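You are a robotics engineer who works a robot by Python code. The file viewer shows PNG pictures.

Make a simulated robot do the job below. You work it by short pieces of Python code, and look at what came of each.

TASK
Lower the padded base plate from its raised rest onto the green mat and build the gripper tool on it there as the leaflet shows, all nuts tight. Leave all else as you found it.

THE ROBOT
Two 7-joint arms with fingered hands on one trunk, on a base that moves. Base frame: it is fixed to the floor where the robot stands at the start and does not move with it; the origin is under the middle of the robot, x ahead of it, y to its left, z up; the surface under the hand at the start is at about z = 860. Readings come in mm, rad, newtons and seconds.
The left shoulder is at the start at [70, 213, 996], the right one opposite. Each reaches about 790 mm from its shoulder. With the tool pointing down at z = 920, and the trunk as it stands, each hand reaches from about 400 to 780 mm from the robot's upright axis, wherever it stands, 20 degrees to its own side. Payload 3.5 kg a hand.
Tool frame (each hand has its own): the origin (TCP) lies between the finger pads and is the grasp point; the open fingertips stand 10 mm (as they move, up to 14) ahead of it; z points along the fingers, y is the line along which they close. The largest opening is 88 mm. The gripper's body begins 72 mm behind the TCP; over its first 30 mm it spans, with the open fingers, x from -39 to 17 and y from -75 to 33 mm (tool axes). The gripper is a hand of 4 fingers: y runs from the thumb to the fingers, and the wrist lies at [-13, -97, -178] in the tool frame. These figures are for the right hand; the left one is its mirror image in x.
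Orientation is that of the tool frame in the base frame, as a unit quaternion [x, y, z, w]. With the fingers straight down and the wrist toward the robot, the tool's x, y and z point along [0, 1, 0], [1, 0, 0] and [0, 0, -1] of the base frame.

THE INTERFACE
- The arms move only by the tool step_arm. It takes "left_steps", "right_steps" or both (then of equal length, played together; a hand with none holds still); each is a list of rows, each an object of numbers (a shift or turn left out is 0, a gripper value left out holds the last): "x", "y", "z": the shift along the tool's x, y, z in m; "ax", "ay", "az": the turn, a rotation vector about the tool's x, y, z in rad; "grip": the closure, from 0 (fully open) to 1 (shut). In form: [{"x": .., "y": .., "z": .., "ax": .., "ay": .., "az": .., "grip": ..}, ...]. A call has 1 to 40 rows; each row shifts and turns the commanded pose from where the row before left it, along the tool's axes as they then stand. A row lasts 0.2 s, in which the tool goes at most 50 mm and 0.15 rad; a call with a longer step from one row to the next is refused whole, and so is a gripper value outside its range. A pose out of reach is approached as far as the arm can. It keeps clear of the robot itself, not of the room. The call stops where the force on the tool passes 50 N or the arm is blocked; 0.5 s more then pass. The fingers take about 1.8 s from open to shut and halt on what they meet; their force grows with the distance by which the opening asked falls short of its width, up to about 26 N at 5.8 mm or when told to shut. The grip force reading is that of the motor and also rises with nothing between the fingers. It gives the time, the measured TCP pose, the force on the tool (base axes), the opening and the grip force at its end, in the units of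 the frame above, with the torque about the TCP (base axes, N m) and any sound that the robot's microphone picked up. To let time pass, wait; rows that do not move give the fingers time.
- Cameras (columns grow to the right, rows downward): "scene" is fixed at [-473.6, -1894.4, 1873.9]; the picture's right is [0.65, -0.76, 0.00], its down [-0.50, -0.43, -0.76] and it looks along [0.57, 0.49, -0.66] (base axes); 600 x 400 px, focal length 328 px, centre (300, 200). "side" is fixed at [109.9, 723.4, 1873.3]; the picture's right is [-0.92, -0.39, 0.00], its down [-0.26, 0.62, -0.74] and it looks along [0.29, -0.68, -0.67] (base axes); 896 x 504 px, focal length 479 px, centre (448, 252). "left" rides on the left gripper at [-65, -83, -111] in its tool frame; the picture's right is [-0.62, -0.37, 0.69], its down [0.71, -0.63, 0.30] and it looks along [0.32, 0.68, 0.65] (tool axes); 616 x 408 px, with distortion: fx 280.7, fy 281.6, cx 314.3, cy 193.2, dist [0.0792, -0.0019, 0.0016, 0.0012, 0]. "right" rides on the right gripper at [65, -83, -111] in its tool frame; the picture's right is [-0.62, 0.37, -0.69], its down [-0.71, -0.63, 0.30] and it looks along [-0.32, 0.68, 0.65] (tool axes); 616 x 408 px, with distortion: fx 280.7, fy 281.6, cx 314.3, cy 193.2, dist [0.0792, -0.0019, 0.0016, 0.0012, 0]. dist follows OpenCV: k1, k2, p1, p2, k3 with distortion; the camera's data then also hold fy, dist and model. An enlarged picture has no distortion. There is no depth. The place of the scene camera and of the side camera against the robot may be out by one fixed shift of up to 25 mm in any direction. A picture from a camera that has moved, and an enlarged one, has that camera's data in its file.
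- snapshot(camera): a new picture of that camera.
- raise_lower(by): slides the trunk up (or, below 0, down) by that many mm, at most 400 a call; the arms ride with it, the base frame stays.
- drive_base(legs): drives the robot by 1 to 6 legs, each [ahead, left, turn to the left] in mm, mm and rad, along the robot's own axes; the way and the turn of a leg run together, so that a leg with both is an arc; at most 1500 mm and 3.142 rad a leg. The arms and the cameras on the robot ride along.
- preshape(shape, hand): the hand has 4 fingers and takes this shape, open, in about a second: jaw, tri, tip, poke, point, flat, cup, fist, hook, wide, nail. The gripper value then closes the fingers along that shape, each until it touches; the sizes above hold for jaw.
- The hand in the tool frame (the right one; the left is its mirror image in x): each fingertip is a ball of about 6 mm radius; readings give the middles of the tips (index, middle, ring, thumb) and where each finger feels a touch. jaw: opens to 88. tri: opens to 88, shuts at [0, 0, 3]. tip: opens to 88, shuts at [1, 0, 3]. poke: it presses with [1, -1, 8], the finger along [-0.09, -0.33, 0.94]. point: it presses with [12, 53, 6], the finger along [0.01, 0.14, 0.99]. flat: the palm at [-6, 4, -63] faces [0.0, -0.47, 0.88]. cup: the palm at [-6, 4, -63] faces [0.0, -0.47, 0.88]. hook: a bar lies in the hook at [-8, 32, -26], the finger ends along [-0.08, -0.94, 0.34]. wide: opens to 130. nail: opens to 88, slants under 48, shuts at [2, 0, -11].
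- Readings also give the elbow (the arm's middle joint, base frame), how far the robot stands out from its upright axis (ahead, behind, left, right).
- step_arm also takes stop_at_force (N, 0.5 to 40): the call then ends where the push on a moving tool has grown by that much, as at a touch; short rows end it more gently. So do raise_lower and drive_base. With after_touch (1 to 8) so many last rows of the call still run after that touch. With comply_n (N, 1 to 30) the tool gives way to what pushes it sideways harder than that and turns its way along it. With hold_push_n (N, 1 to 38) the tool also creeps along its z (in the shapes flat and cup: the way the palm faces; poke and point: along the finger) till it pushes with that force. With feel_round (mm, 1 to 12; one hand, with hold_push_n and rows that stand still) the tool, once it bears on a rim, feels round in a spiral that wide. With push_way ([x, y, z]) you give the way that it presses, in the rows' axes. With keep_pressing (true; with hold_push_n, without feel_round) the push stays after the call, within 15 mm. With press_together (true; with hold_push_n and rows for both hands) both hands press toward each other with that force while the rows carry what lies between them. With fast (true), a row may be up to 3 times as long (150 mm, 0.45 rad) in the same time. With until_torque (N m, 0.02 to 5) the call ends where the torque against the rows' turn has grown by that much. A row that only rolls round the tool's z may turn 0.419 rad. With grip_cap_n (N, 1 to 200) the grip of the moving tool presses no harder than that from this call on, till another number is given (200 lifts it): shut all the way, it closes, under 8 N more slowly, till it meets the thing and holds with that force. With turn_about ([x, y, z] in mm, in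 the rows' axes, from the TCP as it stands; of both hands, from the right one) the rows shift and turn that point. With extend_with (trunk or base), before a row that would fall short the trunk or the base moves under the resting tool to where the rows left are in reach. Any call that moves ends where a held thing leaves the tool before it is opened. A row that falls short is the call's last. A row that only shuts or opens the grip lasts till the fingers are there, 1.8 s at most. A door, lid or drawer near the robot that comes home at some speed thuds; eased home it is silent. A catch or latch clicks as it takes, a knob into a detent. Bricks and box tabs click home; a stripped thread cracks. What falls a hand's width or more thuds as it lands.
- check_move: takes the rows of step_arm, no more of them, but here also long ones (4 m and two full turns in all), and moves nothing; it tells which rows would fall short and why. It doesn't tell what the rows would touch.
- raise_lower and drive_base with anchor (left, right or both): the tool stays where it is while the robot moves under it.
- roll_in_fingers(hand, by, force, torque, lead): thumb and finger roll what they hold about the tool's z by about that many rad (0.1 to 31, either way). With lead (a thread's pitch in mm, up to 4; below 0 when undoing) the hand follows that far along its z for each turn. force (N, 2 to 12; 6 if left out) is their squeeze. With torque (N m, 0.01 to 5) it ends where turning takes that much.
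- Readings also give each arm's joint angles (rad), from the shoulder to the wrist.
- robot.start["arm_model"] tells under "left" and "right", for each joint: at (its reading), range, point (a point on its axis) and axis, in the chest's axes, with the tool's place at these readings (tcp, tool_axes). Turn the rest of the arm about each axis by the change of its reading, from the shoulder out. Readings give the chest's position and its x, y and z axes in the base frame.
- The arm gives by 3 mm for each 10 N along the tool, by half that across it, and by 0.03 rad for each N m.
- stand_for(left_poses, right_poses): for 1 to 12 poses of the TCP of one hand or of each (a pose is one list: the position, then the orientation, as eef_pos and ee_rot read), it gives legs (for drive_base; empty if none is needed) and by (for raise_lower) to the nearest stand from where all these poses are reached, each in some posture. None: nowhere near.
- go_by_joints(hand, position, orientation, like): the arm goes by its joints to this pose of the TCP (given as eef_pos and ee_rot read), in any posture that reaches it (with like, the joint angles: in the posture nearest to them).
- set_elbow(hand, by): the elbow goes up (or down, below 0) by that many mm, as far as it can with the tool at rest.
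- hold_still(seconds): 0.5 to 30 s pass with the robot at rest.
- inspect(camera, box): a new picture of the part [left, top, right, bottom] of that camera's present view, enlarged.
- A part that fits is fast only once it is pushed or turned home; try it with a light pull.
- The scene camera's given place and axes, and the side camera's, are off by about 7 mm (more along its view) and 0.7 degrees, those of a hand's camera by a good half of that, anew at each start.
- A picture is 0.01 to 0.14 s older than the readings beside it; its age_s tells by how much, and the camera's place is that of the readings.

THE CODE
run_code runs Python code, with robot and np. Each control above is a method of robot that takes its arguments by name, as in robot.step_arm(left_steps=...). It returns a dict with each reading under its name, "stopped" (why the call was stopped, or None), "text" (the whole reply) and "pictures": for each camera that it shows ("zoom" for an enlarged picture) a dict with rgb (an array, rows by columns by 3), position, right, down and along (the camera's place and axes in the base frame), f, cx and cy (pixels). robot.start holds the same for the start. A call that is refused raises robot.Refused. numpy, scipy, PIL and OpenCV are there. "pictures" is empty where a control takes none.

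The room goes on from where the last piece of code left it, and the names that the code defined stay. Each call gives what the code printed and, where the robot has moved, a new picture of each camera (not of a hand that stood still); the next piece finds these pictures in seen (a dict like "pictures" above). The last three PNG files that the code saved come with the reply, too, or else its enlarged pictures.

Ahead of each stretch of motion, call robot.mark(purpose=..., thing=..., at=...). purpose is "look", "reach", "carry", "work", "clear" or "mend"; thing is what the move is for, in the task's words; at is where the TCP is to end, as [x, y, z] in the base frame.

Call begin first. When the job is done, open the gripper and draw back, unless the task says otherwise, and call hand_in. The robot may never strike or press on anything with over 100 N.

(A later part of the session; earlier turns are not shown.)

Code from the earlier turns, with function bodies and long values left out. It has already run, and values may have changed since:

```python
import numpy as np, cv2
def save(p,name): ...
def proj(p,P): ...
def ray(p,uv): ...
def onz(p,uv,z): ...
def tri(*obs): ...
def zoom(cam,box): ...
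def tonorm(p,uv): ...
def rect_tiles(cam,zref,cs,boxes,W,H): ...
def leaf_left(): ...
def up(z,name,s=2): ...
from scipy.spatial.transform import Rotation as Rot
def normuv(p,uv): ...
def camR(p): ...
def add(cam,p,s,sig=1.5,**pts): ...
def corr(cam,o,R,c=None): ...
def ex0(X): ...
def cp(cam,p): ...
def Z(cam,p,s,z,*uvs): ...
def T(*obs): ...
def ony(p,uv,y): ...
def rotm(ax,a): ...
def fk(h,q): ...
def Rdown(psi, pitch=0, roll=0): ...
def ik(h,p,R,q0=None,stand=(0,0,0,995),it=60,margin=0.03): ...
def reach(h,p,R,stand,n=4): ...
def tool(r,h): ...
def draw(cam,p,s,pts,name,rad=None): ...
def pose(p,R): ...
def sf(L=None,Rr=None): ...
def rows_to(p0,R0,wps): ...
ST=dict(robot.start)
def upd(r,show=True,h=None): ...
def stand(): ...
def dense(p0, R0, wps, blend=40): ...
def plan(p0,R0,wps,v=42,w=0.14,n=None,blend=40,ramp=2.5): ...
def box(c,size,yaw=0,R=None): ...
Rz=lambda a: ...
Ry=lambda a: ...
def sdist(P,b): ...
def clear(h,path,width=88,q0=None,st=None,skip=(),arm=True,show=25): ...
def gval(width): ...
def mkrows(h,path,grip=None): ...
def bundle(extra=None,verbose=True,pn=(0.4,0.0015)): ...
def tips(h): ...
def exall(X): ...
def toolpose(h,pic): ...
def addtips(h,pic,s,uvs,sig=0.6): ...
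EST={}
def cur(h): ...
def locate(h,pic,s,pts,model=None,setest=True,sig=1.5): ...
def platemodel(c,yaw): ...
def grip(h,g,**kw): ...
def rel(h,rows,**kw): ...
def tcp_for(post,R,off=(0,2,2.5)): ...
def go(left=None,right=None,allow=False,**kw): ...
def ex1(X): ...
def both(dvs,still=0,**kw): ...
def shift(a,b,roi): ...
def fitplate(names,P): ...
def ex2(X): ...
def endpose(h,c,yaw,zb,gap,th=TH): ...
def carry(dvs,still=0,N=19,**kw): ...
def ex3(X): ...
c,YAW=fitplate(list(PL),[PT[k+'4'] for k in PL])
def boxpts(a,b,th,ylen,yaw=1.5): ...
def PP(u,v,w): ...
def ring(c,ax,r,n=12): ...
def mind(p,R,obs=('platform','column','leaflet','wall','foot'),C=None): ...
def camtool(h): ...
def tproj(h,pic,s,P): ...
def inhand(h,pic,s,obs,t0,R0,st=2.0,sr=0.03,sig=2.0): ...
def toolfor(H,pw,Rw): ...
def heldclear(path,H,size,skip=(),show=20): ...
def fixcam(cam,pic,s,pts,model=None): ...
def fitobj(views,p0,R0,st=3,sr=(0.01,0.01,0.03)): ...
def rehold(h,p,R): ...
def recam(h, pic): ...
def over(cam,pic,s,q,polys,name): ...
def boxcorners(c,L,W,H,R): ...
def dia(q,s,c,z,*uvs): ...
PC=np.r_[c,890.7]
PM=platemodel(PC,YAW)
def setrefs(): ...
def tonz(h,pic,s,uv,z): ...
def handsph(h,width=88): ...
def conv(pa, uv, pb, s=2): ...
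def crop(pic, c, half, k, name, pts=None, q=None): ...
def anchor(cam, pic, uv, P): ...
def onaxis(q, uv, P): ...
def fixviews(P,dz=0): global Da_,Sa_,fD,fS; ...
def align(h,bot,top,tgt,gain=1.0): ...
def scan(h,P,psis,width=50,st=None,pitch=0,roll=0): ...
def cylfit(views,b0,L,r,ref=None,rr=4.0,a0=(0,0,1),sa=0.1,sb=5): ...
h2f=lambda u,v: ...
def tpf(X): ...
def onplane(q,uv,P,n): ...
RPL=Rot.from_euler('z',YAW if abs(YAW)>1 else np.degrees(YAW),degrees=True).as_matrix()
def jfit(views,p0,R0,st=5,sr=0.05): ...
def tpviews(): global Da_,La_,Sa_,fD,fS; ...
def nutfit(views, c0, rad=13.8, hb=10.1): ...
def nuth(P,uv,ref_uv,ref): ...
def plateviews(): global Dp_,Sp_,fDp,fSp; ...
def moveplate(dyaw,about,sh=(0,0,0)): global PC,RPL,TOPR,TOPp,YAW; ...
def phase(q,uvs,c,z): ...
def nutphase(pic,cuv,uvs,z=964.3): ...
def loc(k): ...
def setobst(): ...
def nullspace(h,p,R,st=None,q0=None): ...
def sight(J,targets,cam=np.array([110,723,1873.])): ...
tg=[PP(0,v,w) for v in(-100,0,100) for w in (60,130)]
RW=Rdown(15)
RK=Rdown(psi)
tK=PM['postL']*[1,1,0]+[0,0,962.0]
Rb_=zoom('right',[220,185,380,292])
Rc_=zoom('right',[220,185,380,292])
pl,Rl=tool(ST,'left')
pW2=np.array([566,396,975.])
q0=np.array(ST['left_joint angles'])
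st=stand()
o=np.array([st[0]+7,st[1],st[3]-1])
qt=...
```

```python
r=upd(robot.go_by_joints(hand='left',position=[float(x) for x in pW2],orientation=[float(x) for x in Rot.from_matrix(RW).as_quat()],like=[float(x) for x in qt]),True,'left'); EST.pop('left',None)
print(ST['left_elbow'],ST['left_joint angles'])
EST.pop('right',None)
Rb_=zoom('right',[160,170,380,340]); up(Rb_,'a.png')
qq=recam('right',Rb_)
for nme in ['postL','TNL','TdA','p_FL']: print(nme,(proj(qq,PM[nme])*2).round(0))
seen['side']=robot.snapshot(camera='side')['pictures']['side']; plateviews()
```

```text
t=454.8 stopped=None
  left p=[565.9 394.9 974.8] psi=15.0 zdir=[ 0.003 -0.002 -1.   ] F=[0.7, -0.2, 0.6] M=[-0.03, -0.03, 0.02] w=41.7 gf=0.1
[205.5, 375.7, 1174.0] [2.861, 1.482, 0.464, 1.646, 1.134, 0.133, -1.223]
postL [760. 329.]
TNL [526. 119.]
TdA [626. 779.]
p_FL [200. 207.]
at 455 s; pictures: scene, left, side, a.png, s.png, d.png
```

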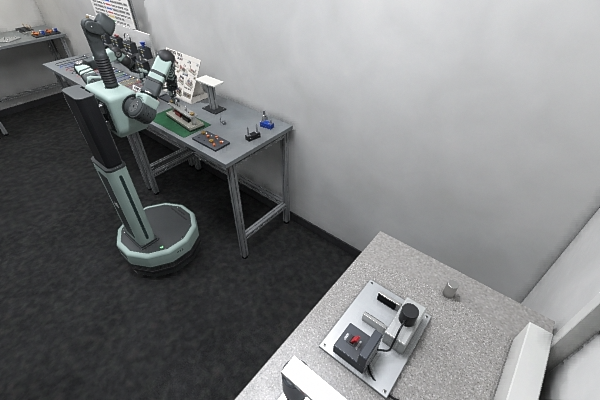

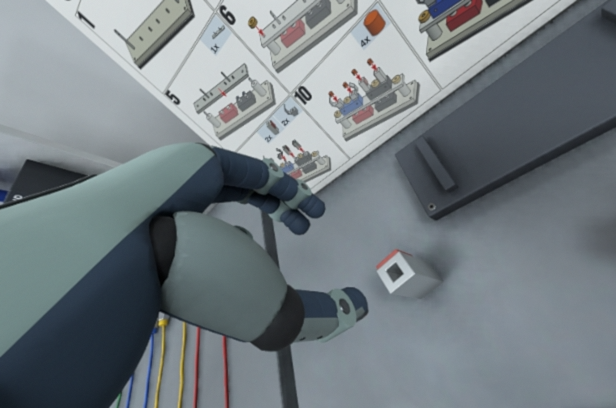

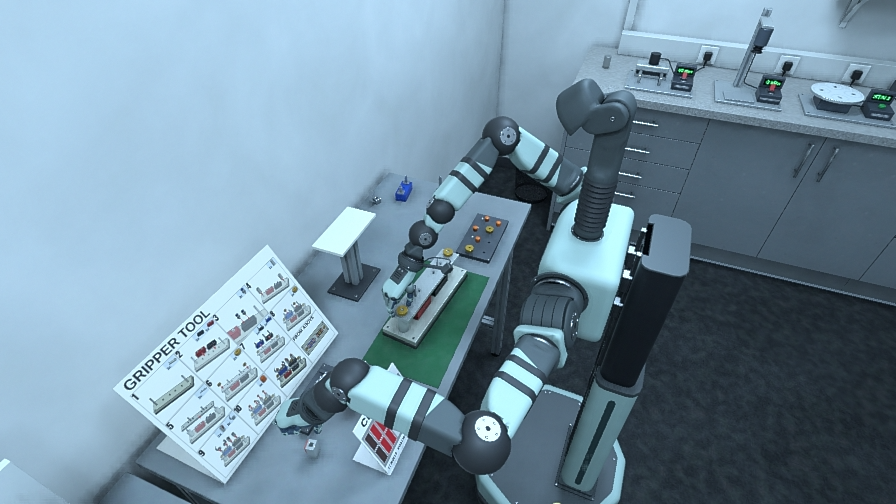

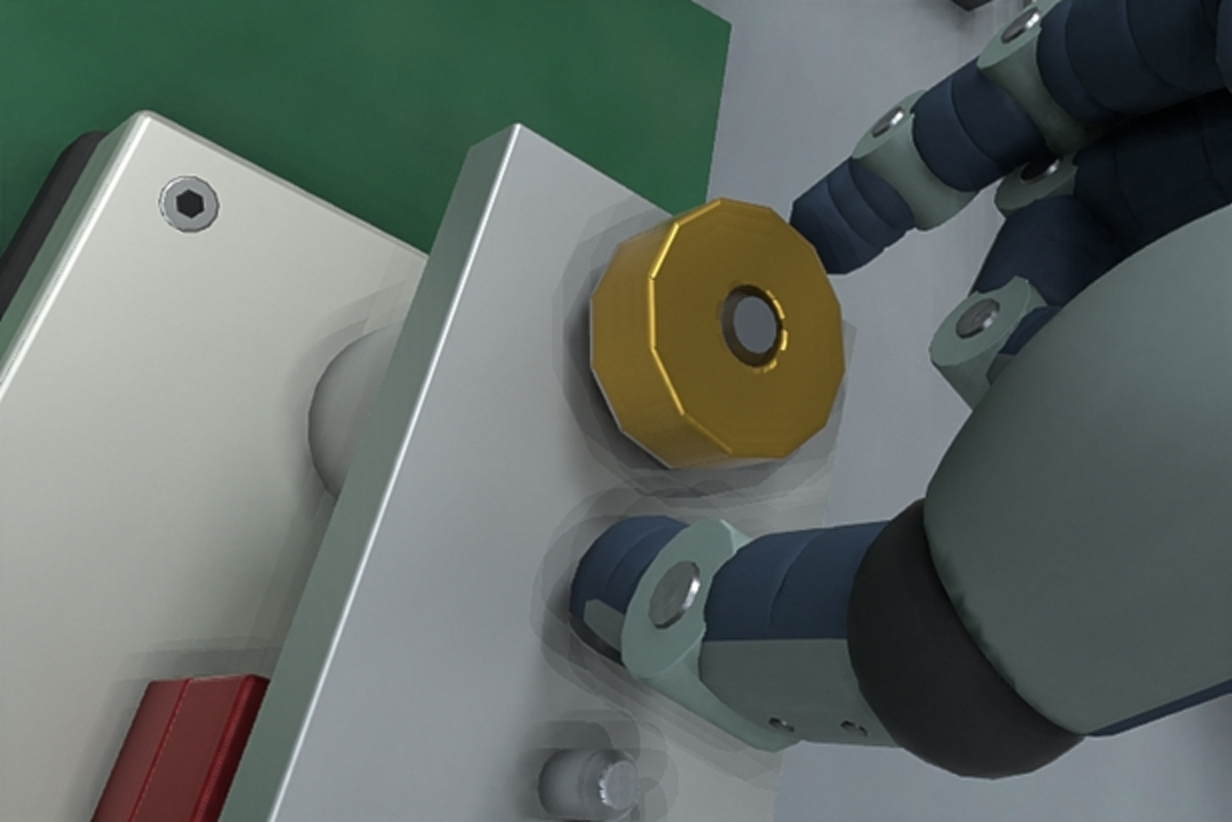

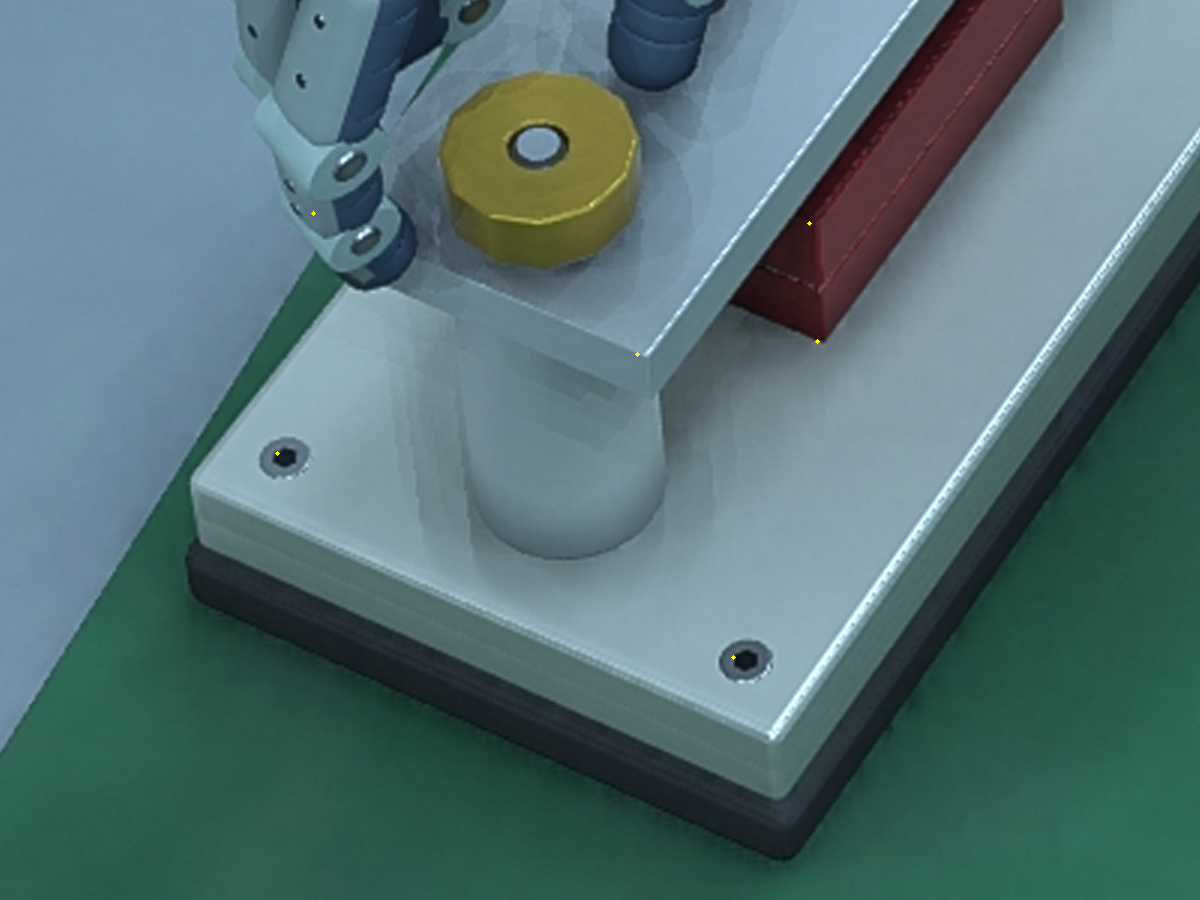

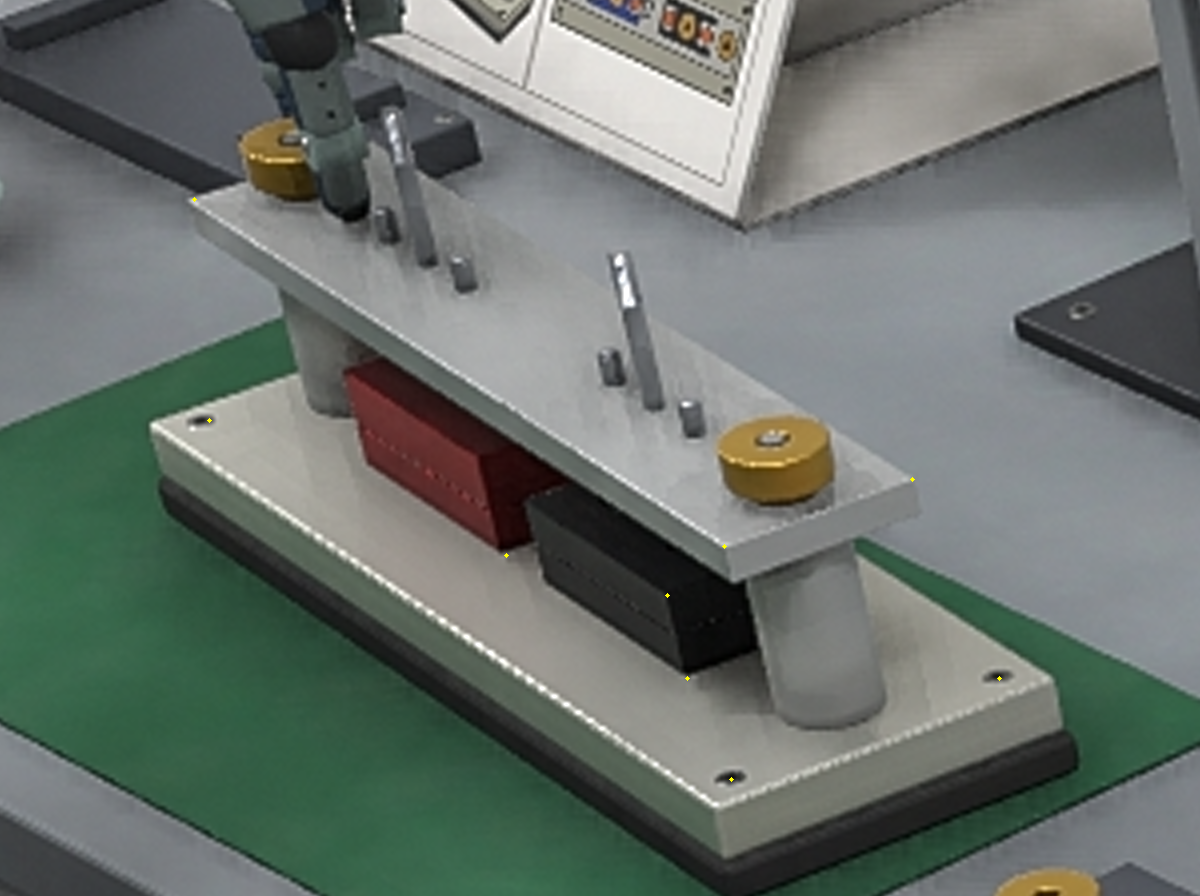

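```python
def refit(views):
    pw,Rw=jfit(views,PC.copy(),RPL.copy(),st=20)
    dy_=np.degrees(np.arctan2(Rw[1,0],Rw[0,0]))-YAW
    moveplate(dy_,PC.copy(),(pw-PC)*[1,1,0]); setobst(); print(PC.round(1),round(YAW,2),PM['postL'].round(1),PM['postR'].round(1))
refit([(cp('side',Sp_),fSp,[(loc('p_BL'),(284,457)),(loc('p_FL'),(745,660)),(loc('TNL'),(648,357)),(loc('postL'),(539,145))],[],0.25,0.2,0.0001),
 (cp('scene',Dp_),fDp,[(loc('p_FL'),(201,420)),(loc('p_FR'),(730,777)),(loc('p_BR'),(997,676)),(loc('TNR'),(727,548)),(loc('TFR'),(912,479)),(loc('postR'),(771,438))],[],0.4,0.5,0.0002)])
qq=locate('right',Rb_,2,{'postL':(755,324),'TNL':(517,124),'TdA':(620,784),'p_FL':(189,204)},model=PM)
phL=nutphase(Rb_,(752,326),[(677,224),(652,278),(653,348),(682,415),(722,198),(772,208),(845,367),(827,424),(785,457)],964.3); print(phL)
psi=(phL+15-105)%30+105; RK=Rdown(psi); print(psi)
tK=PM['postL']*[1,1,0]+[0,0,962.0]+RK@np.array([0.4,0,0])
pt,Rt=cur('right')
robot.mark(purpose='work',thing='second big nut',at=[float(x) for x in tK])
r=go(right=[(tK+[0,0,1],Rdown(76),2),(tK+[0,0,3],RK)],v=6)
r=upd(robot.preshape(shape='tri',hand='right'),True,'right')
Rb_=zoom('right',[160,170,380,340]); up(Rb_,'a.png')
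qq=recam('right',Rb_)
for nme in ['postL','TNL','TFL','TdA','p_FL']: print(nme,(proj(qq,PM[nme])*2).round(0))
```

```text
view 0 [ 0.1  0.1 -0.1 -0.   0.2 -0.1 -0.1 -0. ] shift [-0.  0. -0.] [0. 0. 0.]
   view 1 [ 0.  -0.1  0.3  0.3  0.1  0.1 -0.7 -0.4 -0.2 -0.3  0.4  0.4] shift [ 0. -0.  0.] [ 0. -0. -0.]
obj in plate frame [-0.92  0.49  0.47] rot vs R0 (world axes) deg [ 0.16 -0.09  0.45] sd [0.37 0.49 0.56] [0.09 0.15 0.1 ]
[522.7 -83.5 890.7] -4.69 [532.6  37.7 964.4] [ 512.7 -204.7  964.4]
right shift [ 0.6  1.  -0.9] [-0.04 -0.03 -0.02] res 3.9 tool [538.6  35.5 961.5] reading [539.5, 34.5, 961.6]
[29.2 29.  29.1 29.3 28.3 28.5  0.7  0.5 29.6] [13.7 13.6 13.6 13.9 14.  14.2 14.  14.  13.9]
29.4
134.4
t=457.3 stopped=None
  right p=[529.5  37.6 962.9] psi=134.3 zdir=[-0.006 -0.002 -1.   ] F=[-0.2, -0.1, -0.5] M=[0.02, 0.01, -0.02] w=37.5 gf=0.1
  > right joints allow a turn about the tool's z of: [1.571, -0.175]
t=458.2 stopped=None
  right p=[529.4  37.5 962.8] psi=134.3 zdir=[-0.006 -0.002 -1.   ] F=[0.5, -0.6, 0.0] M=[0.03, 0.01, -0.01] w=82.3 gf=0.1
postL [773. 375.]
TNL [768. 184.]
TFL [821. 624.]
TdA [370. 387.]
p_FL [510. 213.]
at 458 s; pictures: scene, right, side, a.png
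```

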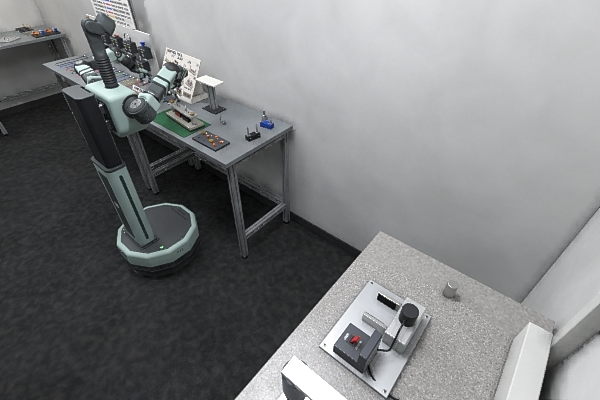

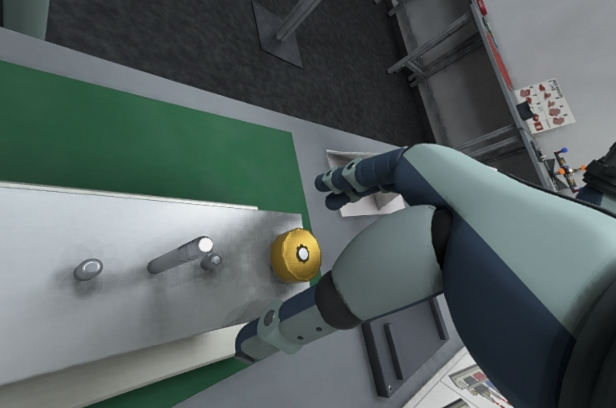

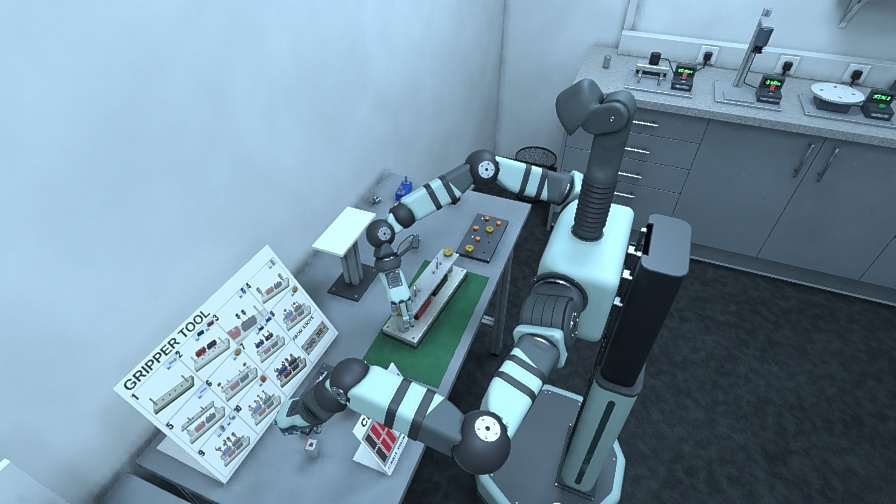

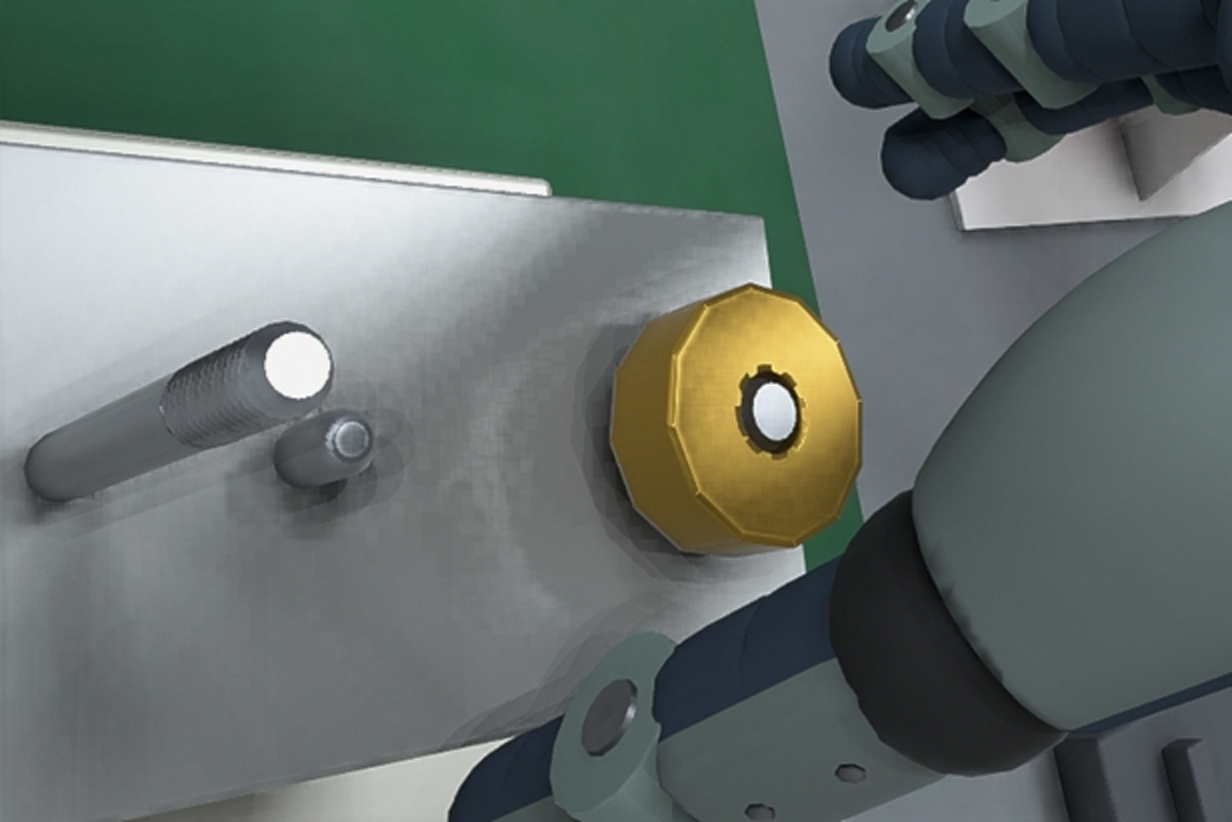

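```python
qq=locate('right',Rb_,2,{'postL':(775,411),'TNL':(763,218),'TdA':(351,438),'TtsL':(298,365)},model=PM)
r=go(right=[(tK,RK)],v=2,gr=gval(36))
Rb_=zoom('right',[220,185,380,292]); up(Rb_,'a.png')
print(tonz('right',Rb_,2,(661,473),-2.3).round(1),ST['right_fingertips'])
```

```text
right shift [-0.4 -0.5 -1.3] [ 0.11  0.09 -0.02] res 2.8 tool [528.1  40.1 963.6] reading [529.4, 37.5, 962.8]
t=459.7 stopped=None
  right p=[533.4  36.9 963.5] psi=134.8 zdir=[ 0.001  0.003 -1.   ] F=[-0.9, 0.0, 0.2] M=[0.04, -0.03, 0.02] w=33.9 gf=0.0
  > right joints allow a turn about the tool's z of: [1.571, -0.175]
[-0.2 -0.8 -2.3] [[6.7, 22.9, 3.7], [-8.3, 22.9, 2.9], [-21.2, -5.6, -46.1], [0.2, -21.8, 2.4]]
at 460 s; pictures: scene, right, side, a.png
```

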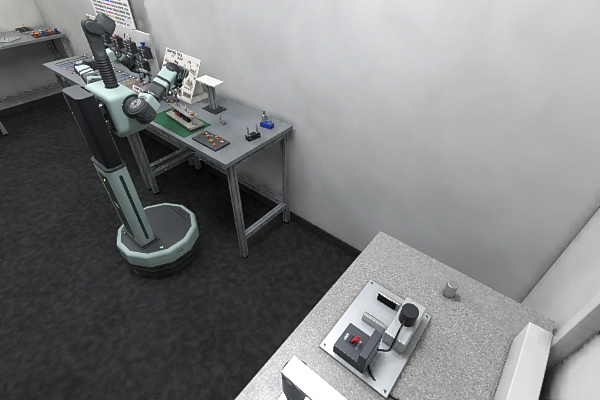

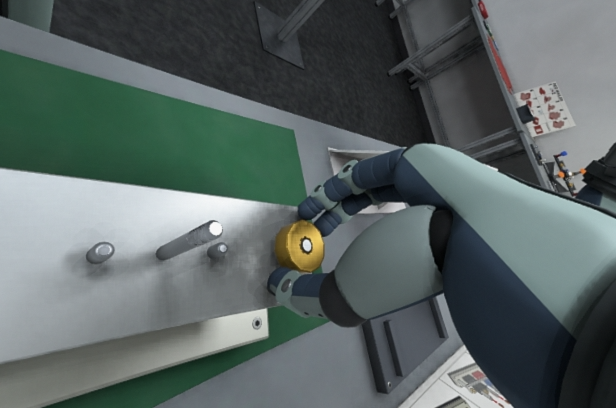

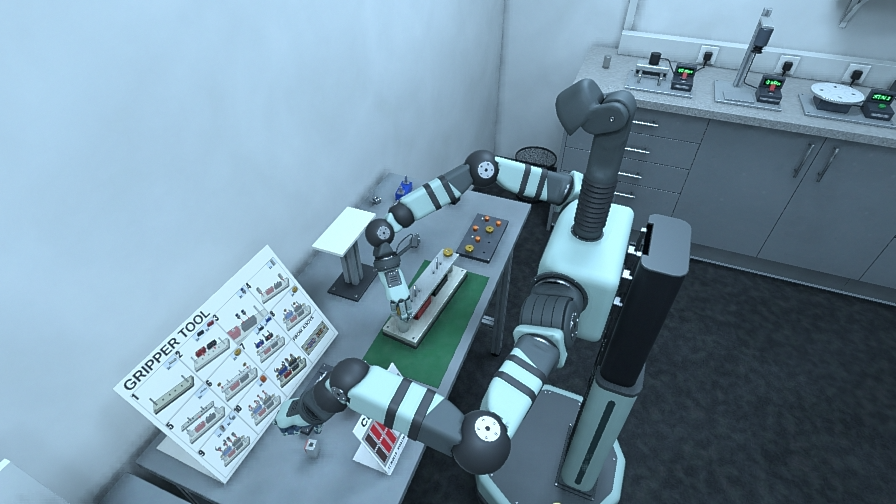

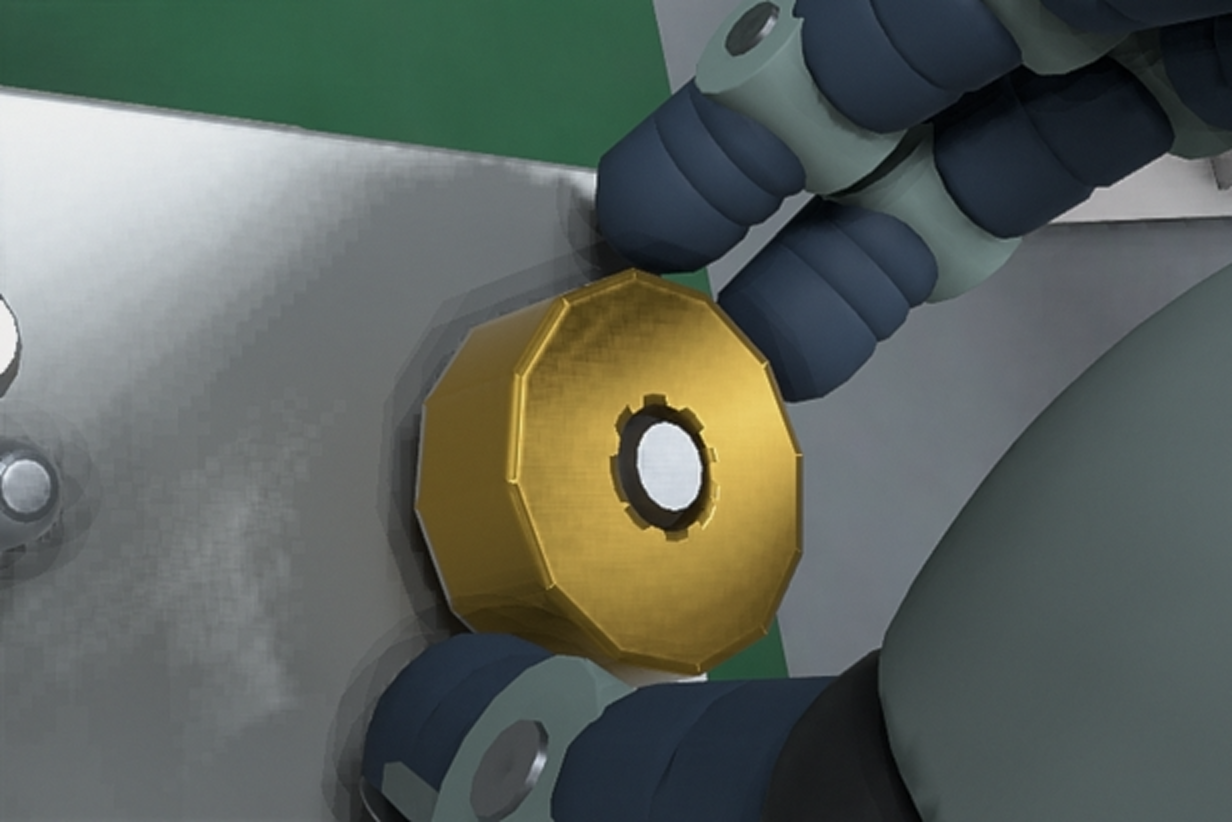

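```python
ph0=nutphase(Rb_,(664,467),[(566,299),(518,375),(514,481),(552,585),(634,269),(768,363),(803,455),(802,552),(767,632),(700,674)]); print(ph0)
grip('right',gval(7),grip_cap_n=26)
r=rel('right',[dict(az=0.05)]*8+[{}]*2,until_torque=0.22,stop_at_force=5)
print(ST['right_fingertips'])
Rc_=zoom('right',[220,185,380,292]); up(Rc_,'b.png')
```

```text
[28.4 29.4 29.6  0.1 28.4 28.8 29.3 29.9  0.6  0.2] [13.5 13.5 13.4 13.4 13.9 13.9 14.1 14.  13.9 13.9]
29.5
t=461.0 stopped=None
  right p=[532.8  35.6 961.4] psi=134.7 zdir=[ 0.  0. -1.] F=[0.9, 2.3, -0.3] M=[0.0, 0.0, -0.07] w=17.9 gf=25.8
  > left_mean force: [-0.01, 0.35, -0.25]
  > right_mean force: [0.0, 0.66, 0.26]
  > right_touch: [[6.8, 13.0, 2.5], [-5.9, 12.9, 2.0], -, [0.5, -12.0, 2.5]]
  > right joints allow a turn about the tool's z of: [1.571, -0.175]
  tips [[6.9, 16.3, 3.7], [-9.1, 15.3, 2.5], [-21.3, -5.8, -50.1], [-0.8, -15.1, 2.2]]
t=463.5 stopped=None
  right p=[532.9  35.5 961.6] psi=111.9 zdir=[-0.002 -0.    -1.   ] F=[1.5, 1.1, 0.1] M=[0.04, -0.01, 0.04] w=15.8 gf=25.7
  > left_mean force: [-0.18, 0.09, -0.41]
  > right_mean force: [1.19, 1.43, 0.14]
  > right_touch: [[7.7, 11.9, 3.0], [-4.4, 13.3, 3.3], -, [-0.4, -12.0, 2.9]]
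  > right joints allow a turn about the tool's z of: [1.222, -0.698]
[[9.4, 15.5, 3.1], [-6.6, 15.0, 3.0], [-21.4, -3.1, -54.8], [-2.4, -15.1, 2.0]]
at 463 s; pictures: scene, right, side, b.png
```

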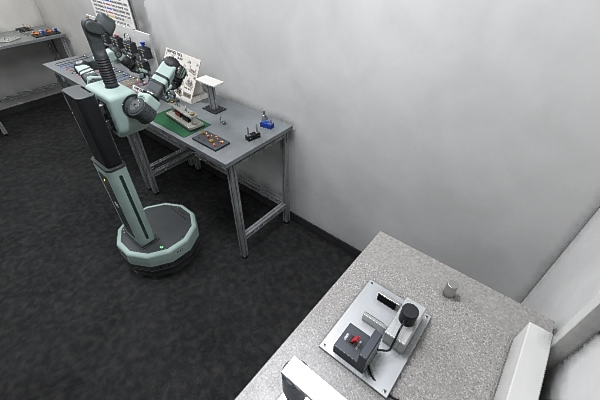

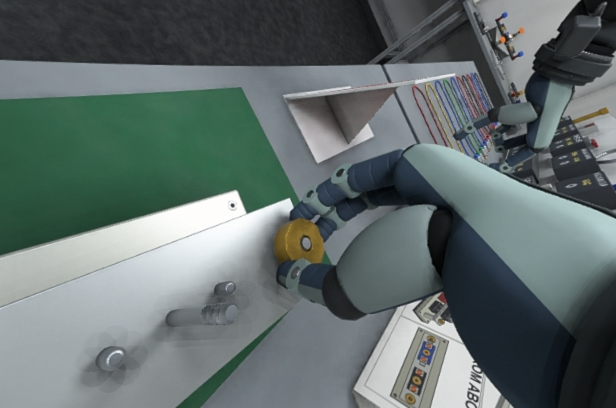

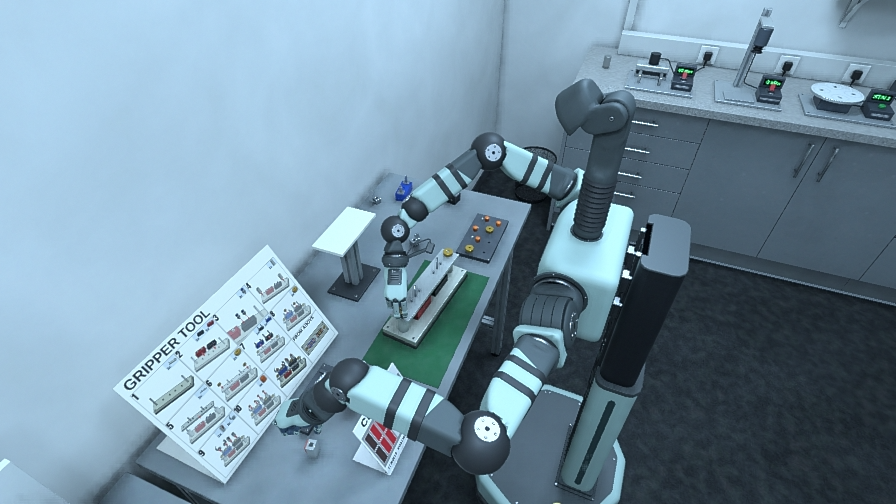

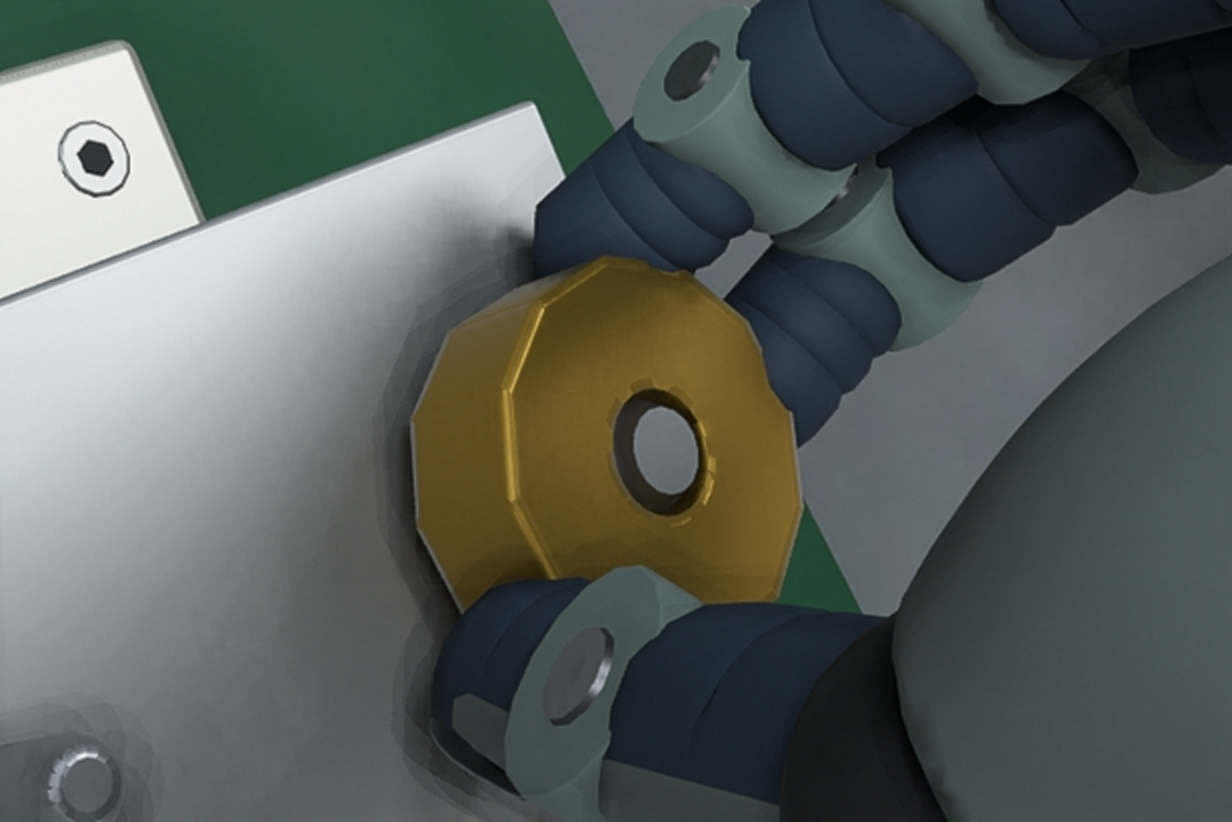

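```python
import time
robot.mark(purpose='work',thing='left big nut',at=[532.9,35.5,961.6])
print(ST['right_moment'],ST['right_ft_force'])
r=rel('right',[dict(az=0.05)]*7+[{}]*2,until_torque=0.2,stop_at_force=5)
print(ST['right_fingertips'])
Rc2_=zoom('right',[220,185,380,292]); up(Rc2_,'r.png',2); up(Rc_,'r0.png',2)
```

```text
[0.04, -0.01, 0.04] [1.5, 1.1, 0.1]
t=465.6 stopped=stopped in row 8 (right hand): the force on the tool changed by as much as was asked; the commanded pose now lies on the row's line, as far along as the tool got
  right p=[537.2  36.5 961.6] psi=94.0 zdir=[ 0.004 -0.002 -1.   ] F=[3.9, 1.0, 0.2] M=[-0.01, 0.0, 0.14] w=14.4 gf=25.8
  > right_touch: [[9.1, 13.8, 4.2], [-6.1, 9.8, 4.4], -, [2.0, -10.8, 2.1]]
  > right joints allow a turn about the tool's z of: [0.873, -0.873]
  > stopped in row 8 (right hand): the force on the tool changed by as much as was asked; the commanded pose now lies on the row's line, as far along as the tool got
[[11.4, 16.6, 3.2], [-9.0, 11.2, 1.7], [-21.4, -3.1, -54.8], [0.5, -14.7, 2.2]]
at 466 s; pictures: scene, right, side, r.png, r0.png
```

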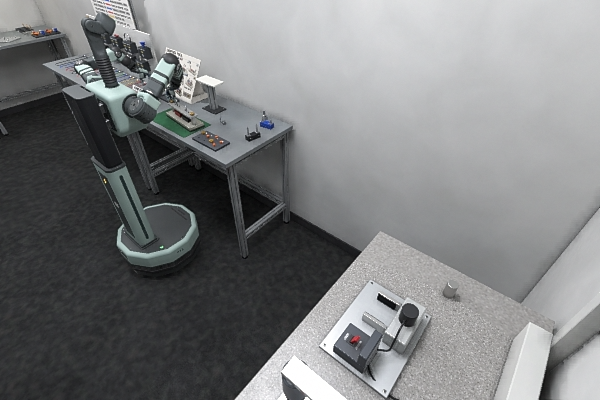

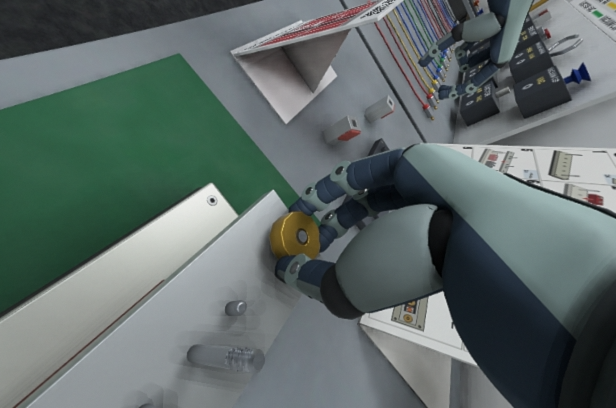

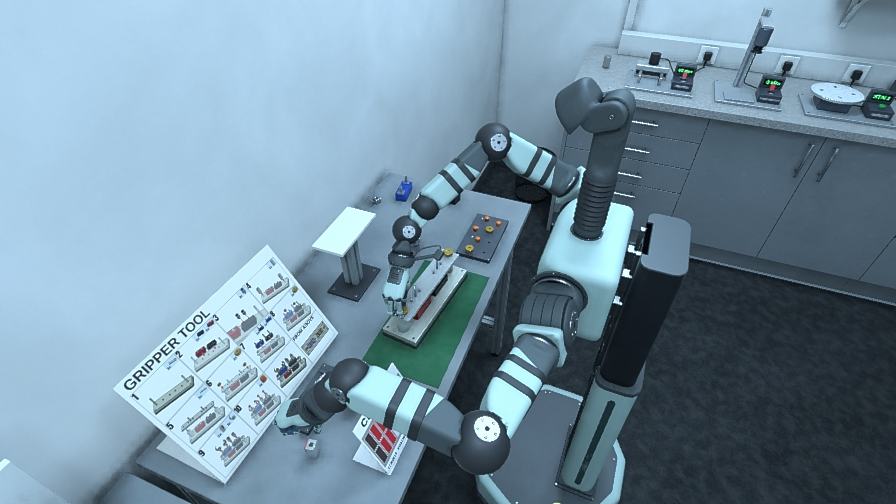

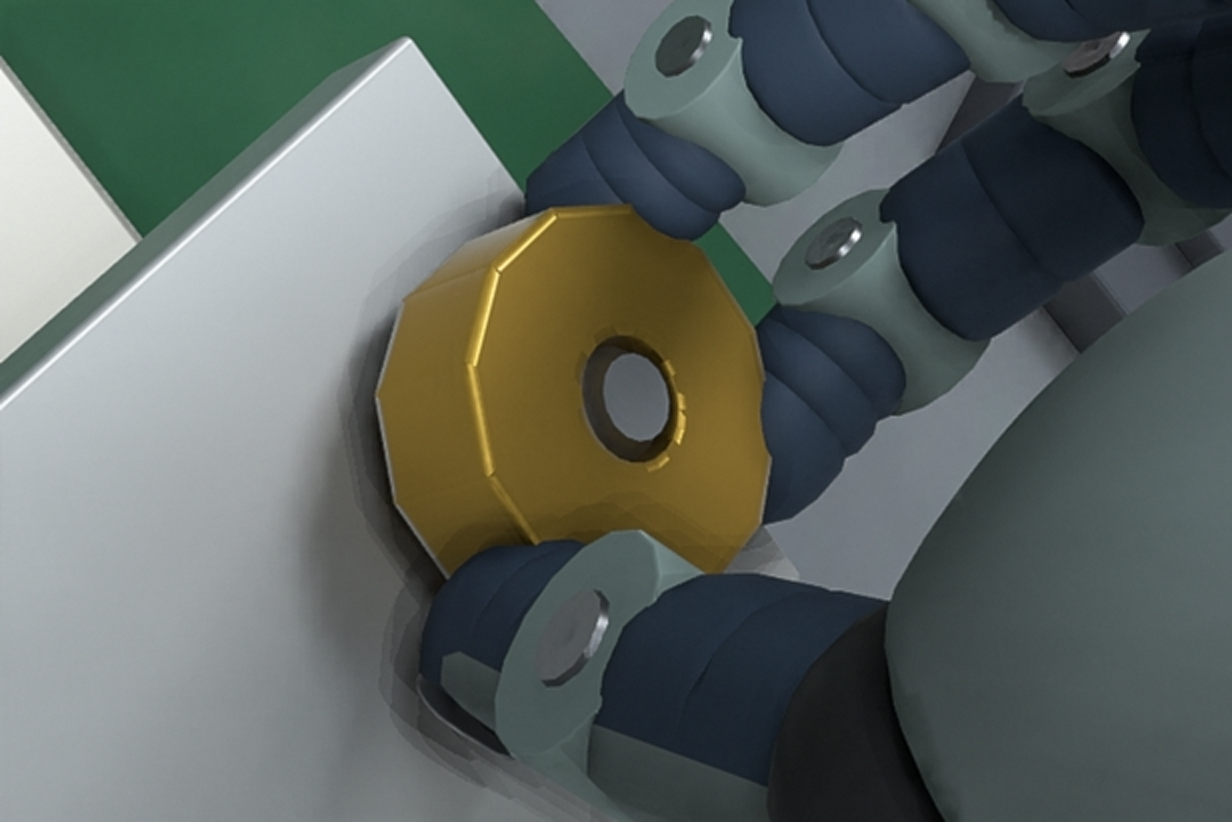

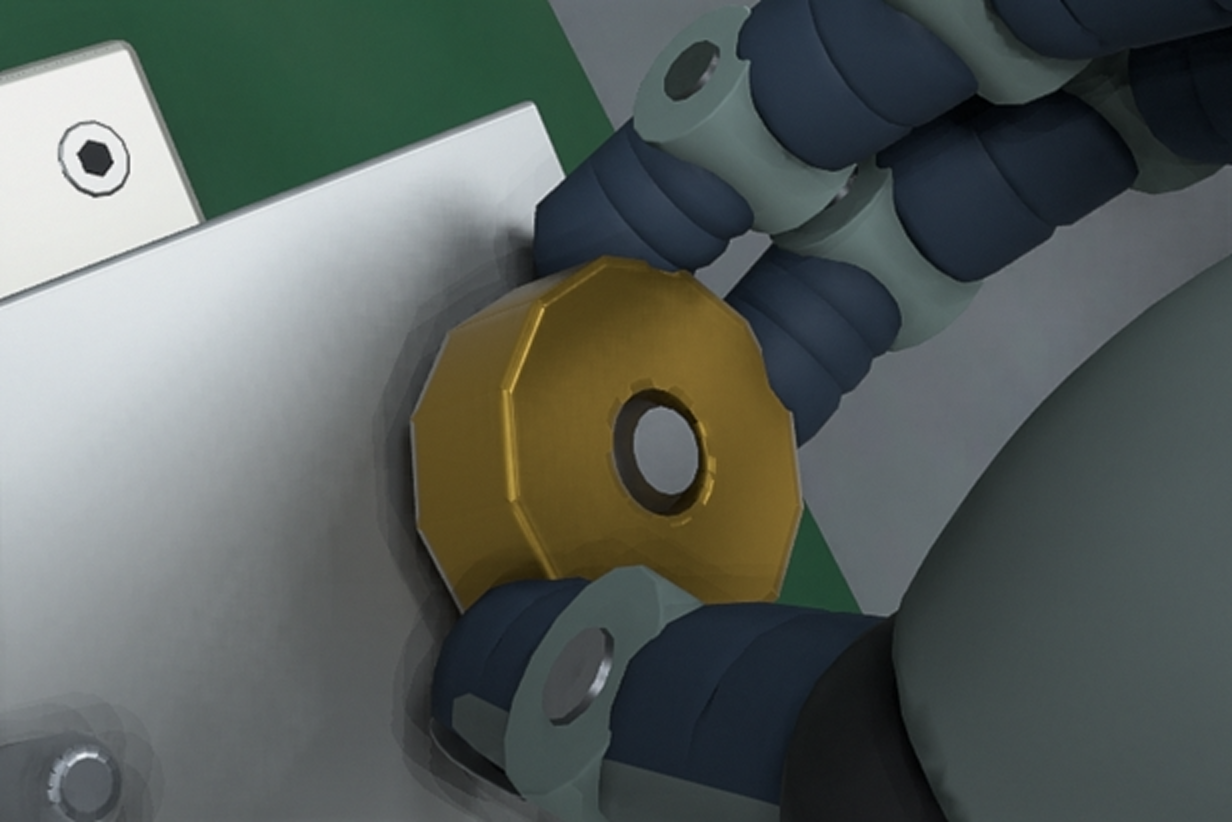

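```python
print(nutphase(Rc_,(661,452),[(541,305),(507,391),(513,501),(607,257),(793,413),(804,505)]))
print(nutphase(Rc2_,(630,398),[(553,210),(498,270),(472,364),(493,474),(764,376),(771,460)]))
print(tonz('right',Rc2_,2,(630,398),2-4.7), tonz('right',Rc_,2,(661,452),-2.7))
q=cp('right',Rc2_); print(onz(q,np.array((630,398))/2,964.3)); q=cp('right',Rc_); print(onz(q,np.array((661,452))/2,964.3))
print(ST['right_joint angles'])
```

```text
[16.6 16.2 16.2 15.1 14.9 17.3] [13.6 13.7 13.8 13.9 14.1 14.1]
16.1
[ 7.1  6.8  6.9  7.3 23.1 27.2] [13.7 13.3 13.4 13.4 13.4 13.6]
5.1
[ 4.89551077  1.42465705 -2.7       ] [ 0.78495138  0.1553283  -2.7       ]
[532.14137642  37.58812723 964.3       ]
[532.16465857  37.34847928 964.3       ]
[2.206, -0.175, 0.75, 1.484, -0.084, -0.489, -1.059]
at 466 s; pictures: none, as the robot has not moved
```

```python
robot.mark(purpose='work',thing='left big nut',at=[531.5,36.5,961.6])
r=grip('right',gval(33))
Z=zoom('right',[220,185,380,292]); up(Z,'r.png',2)
```

```text
t=468.1 stopped=None
  right p=[537.4  36.5 961.7] psi=94.2 zdir=[-0.002 -0.004 -1.   ] F=[-0.5, 0.4, 0.7] M=[0.04, -0.01, -0.01] w=35.1 gf=0.1
  > left_mean force: [-0.08, 0.01, -0.1]
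  > right_mean force: [2.1, 0.18, -0.28]
  > right joints allow a turn about the tool's z of: [0.873, -0.873]
  tips [[8.4, 23.0, 3.1], [-7.8, 22.2, 3.7], [-21.1, -5.5, -47.4], [0.3, -24.4, 1.7]]
at 468 s; pictures: scene, right, side, r.png
```

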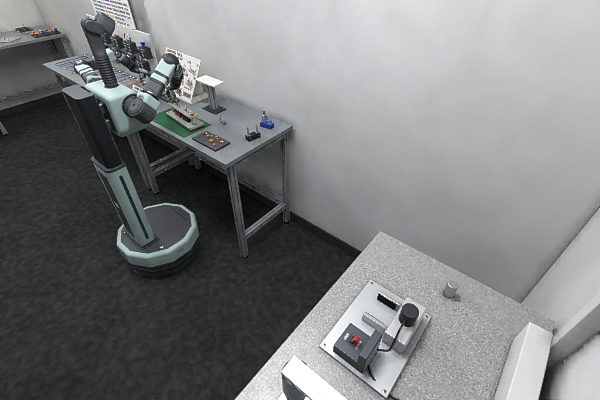

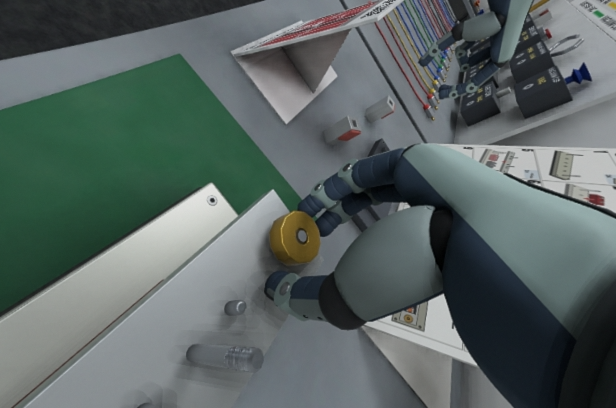

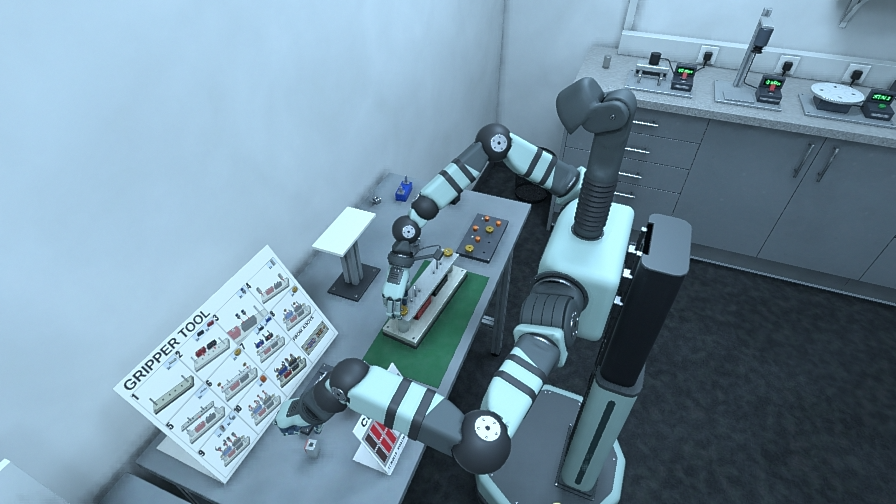

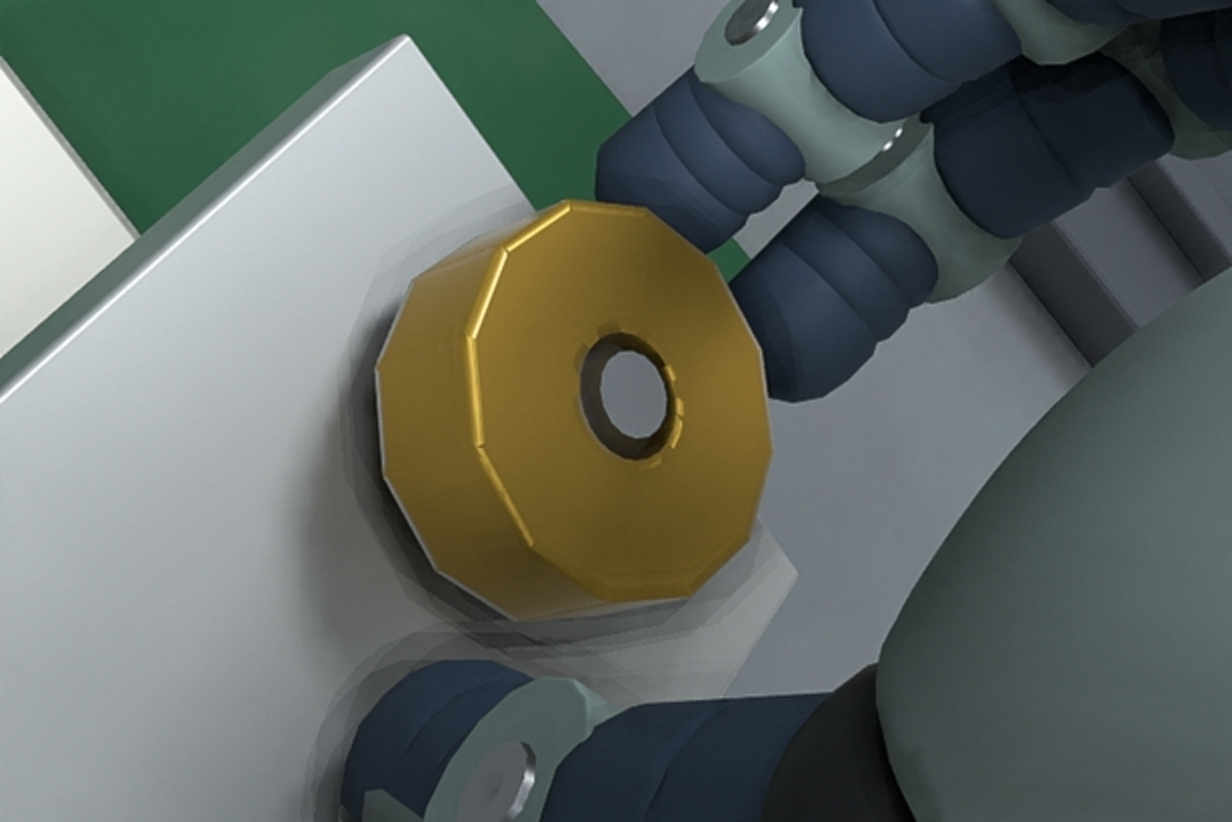

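```python
print(nutphase(Z,(628,396),[(570,203),(506,248),(470,336),(481,446),(531,545),(688,597),(750,540),(772,450),(762,350),(647,208)]))
print(tonz('right',Z,2,(628,396),-2.7))
```

```text
[29.3 29.3 29.7 30.   0.  29.1  0.3 29.9  0.1 29.2] [13.8 13.6 13.7 13.6 13.8 14.  14.1 13.9 14.2 14.1]
29.7
[ 5.10514211  1.41936111 -2.7       ]
at 468 s; pictures: none, as the robot has not moved
```

```python
p,R=cur('right'); c=p+R@np.array([5.1,1.4,-2.7]); print(c)
Rn=Rdown(104.7); pn=c-Rn@np.array([-0.3,-0.5,-2.9])
robot.mark(purpose='work',thing='left big nut',at=pn.round(1).tolist())
r=go(right=[(pn,Rn)],v=4,w=0.08,stop_at_force=4)
Z=zoom('right',[220,185,380,292]); up(Z,'r.png',2)
```

```text
[532.21541413  37.52991109 964.40543019]
t=469.6 stopped=None
  right p=[529.3  36.8 960.9] psi=104.8 zdir=[ 0.004 -0.001 -1.   ] F=[-0.2, 0.2, 0.2] M=[0.0, -0.01, 0.0] w=34.9 gf=0.2
  > right joints allow a turn about the tool's z of: [1.047, -0.698]
at 470 s; pictures: scene, right, side, r.png
```

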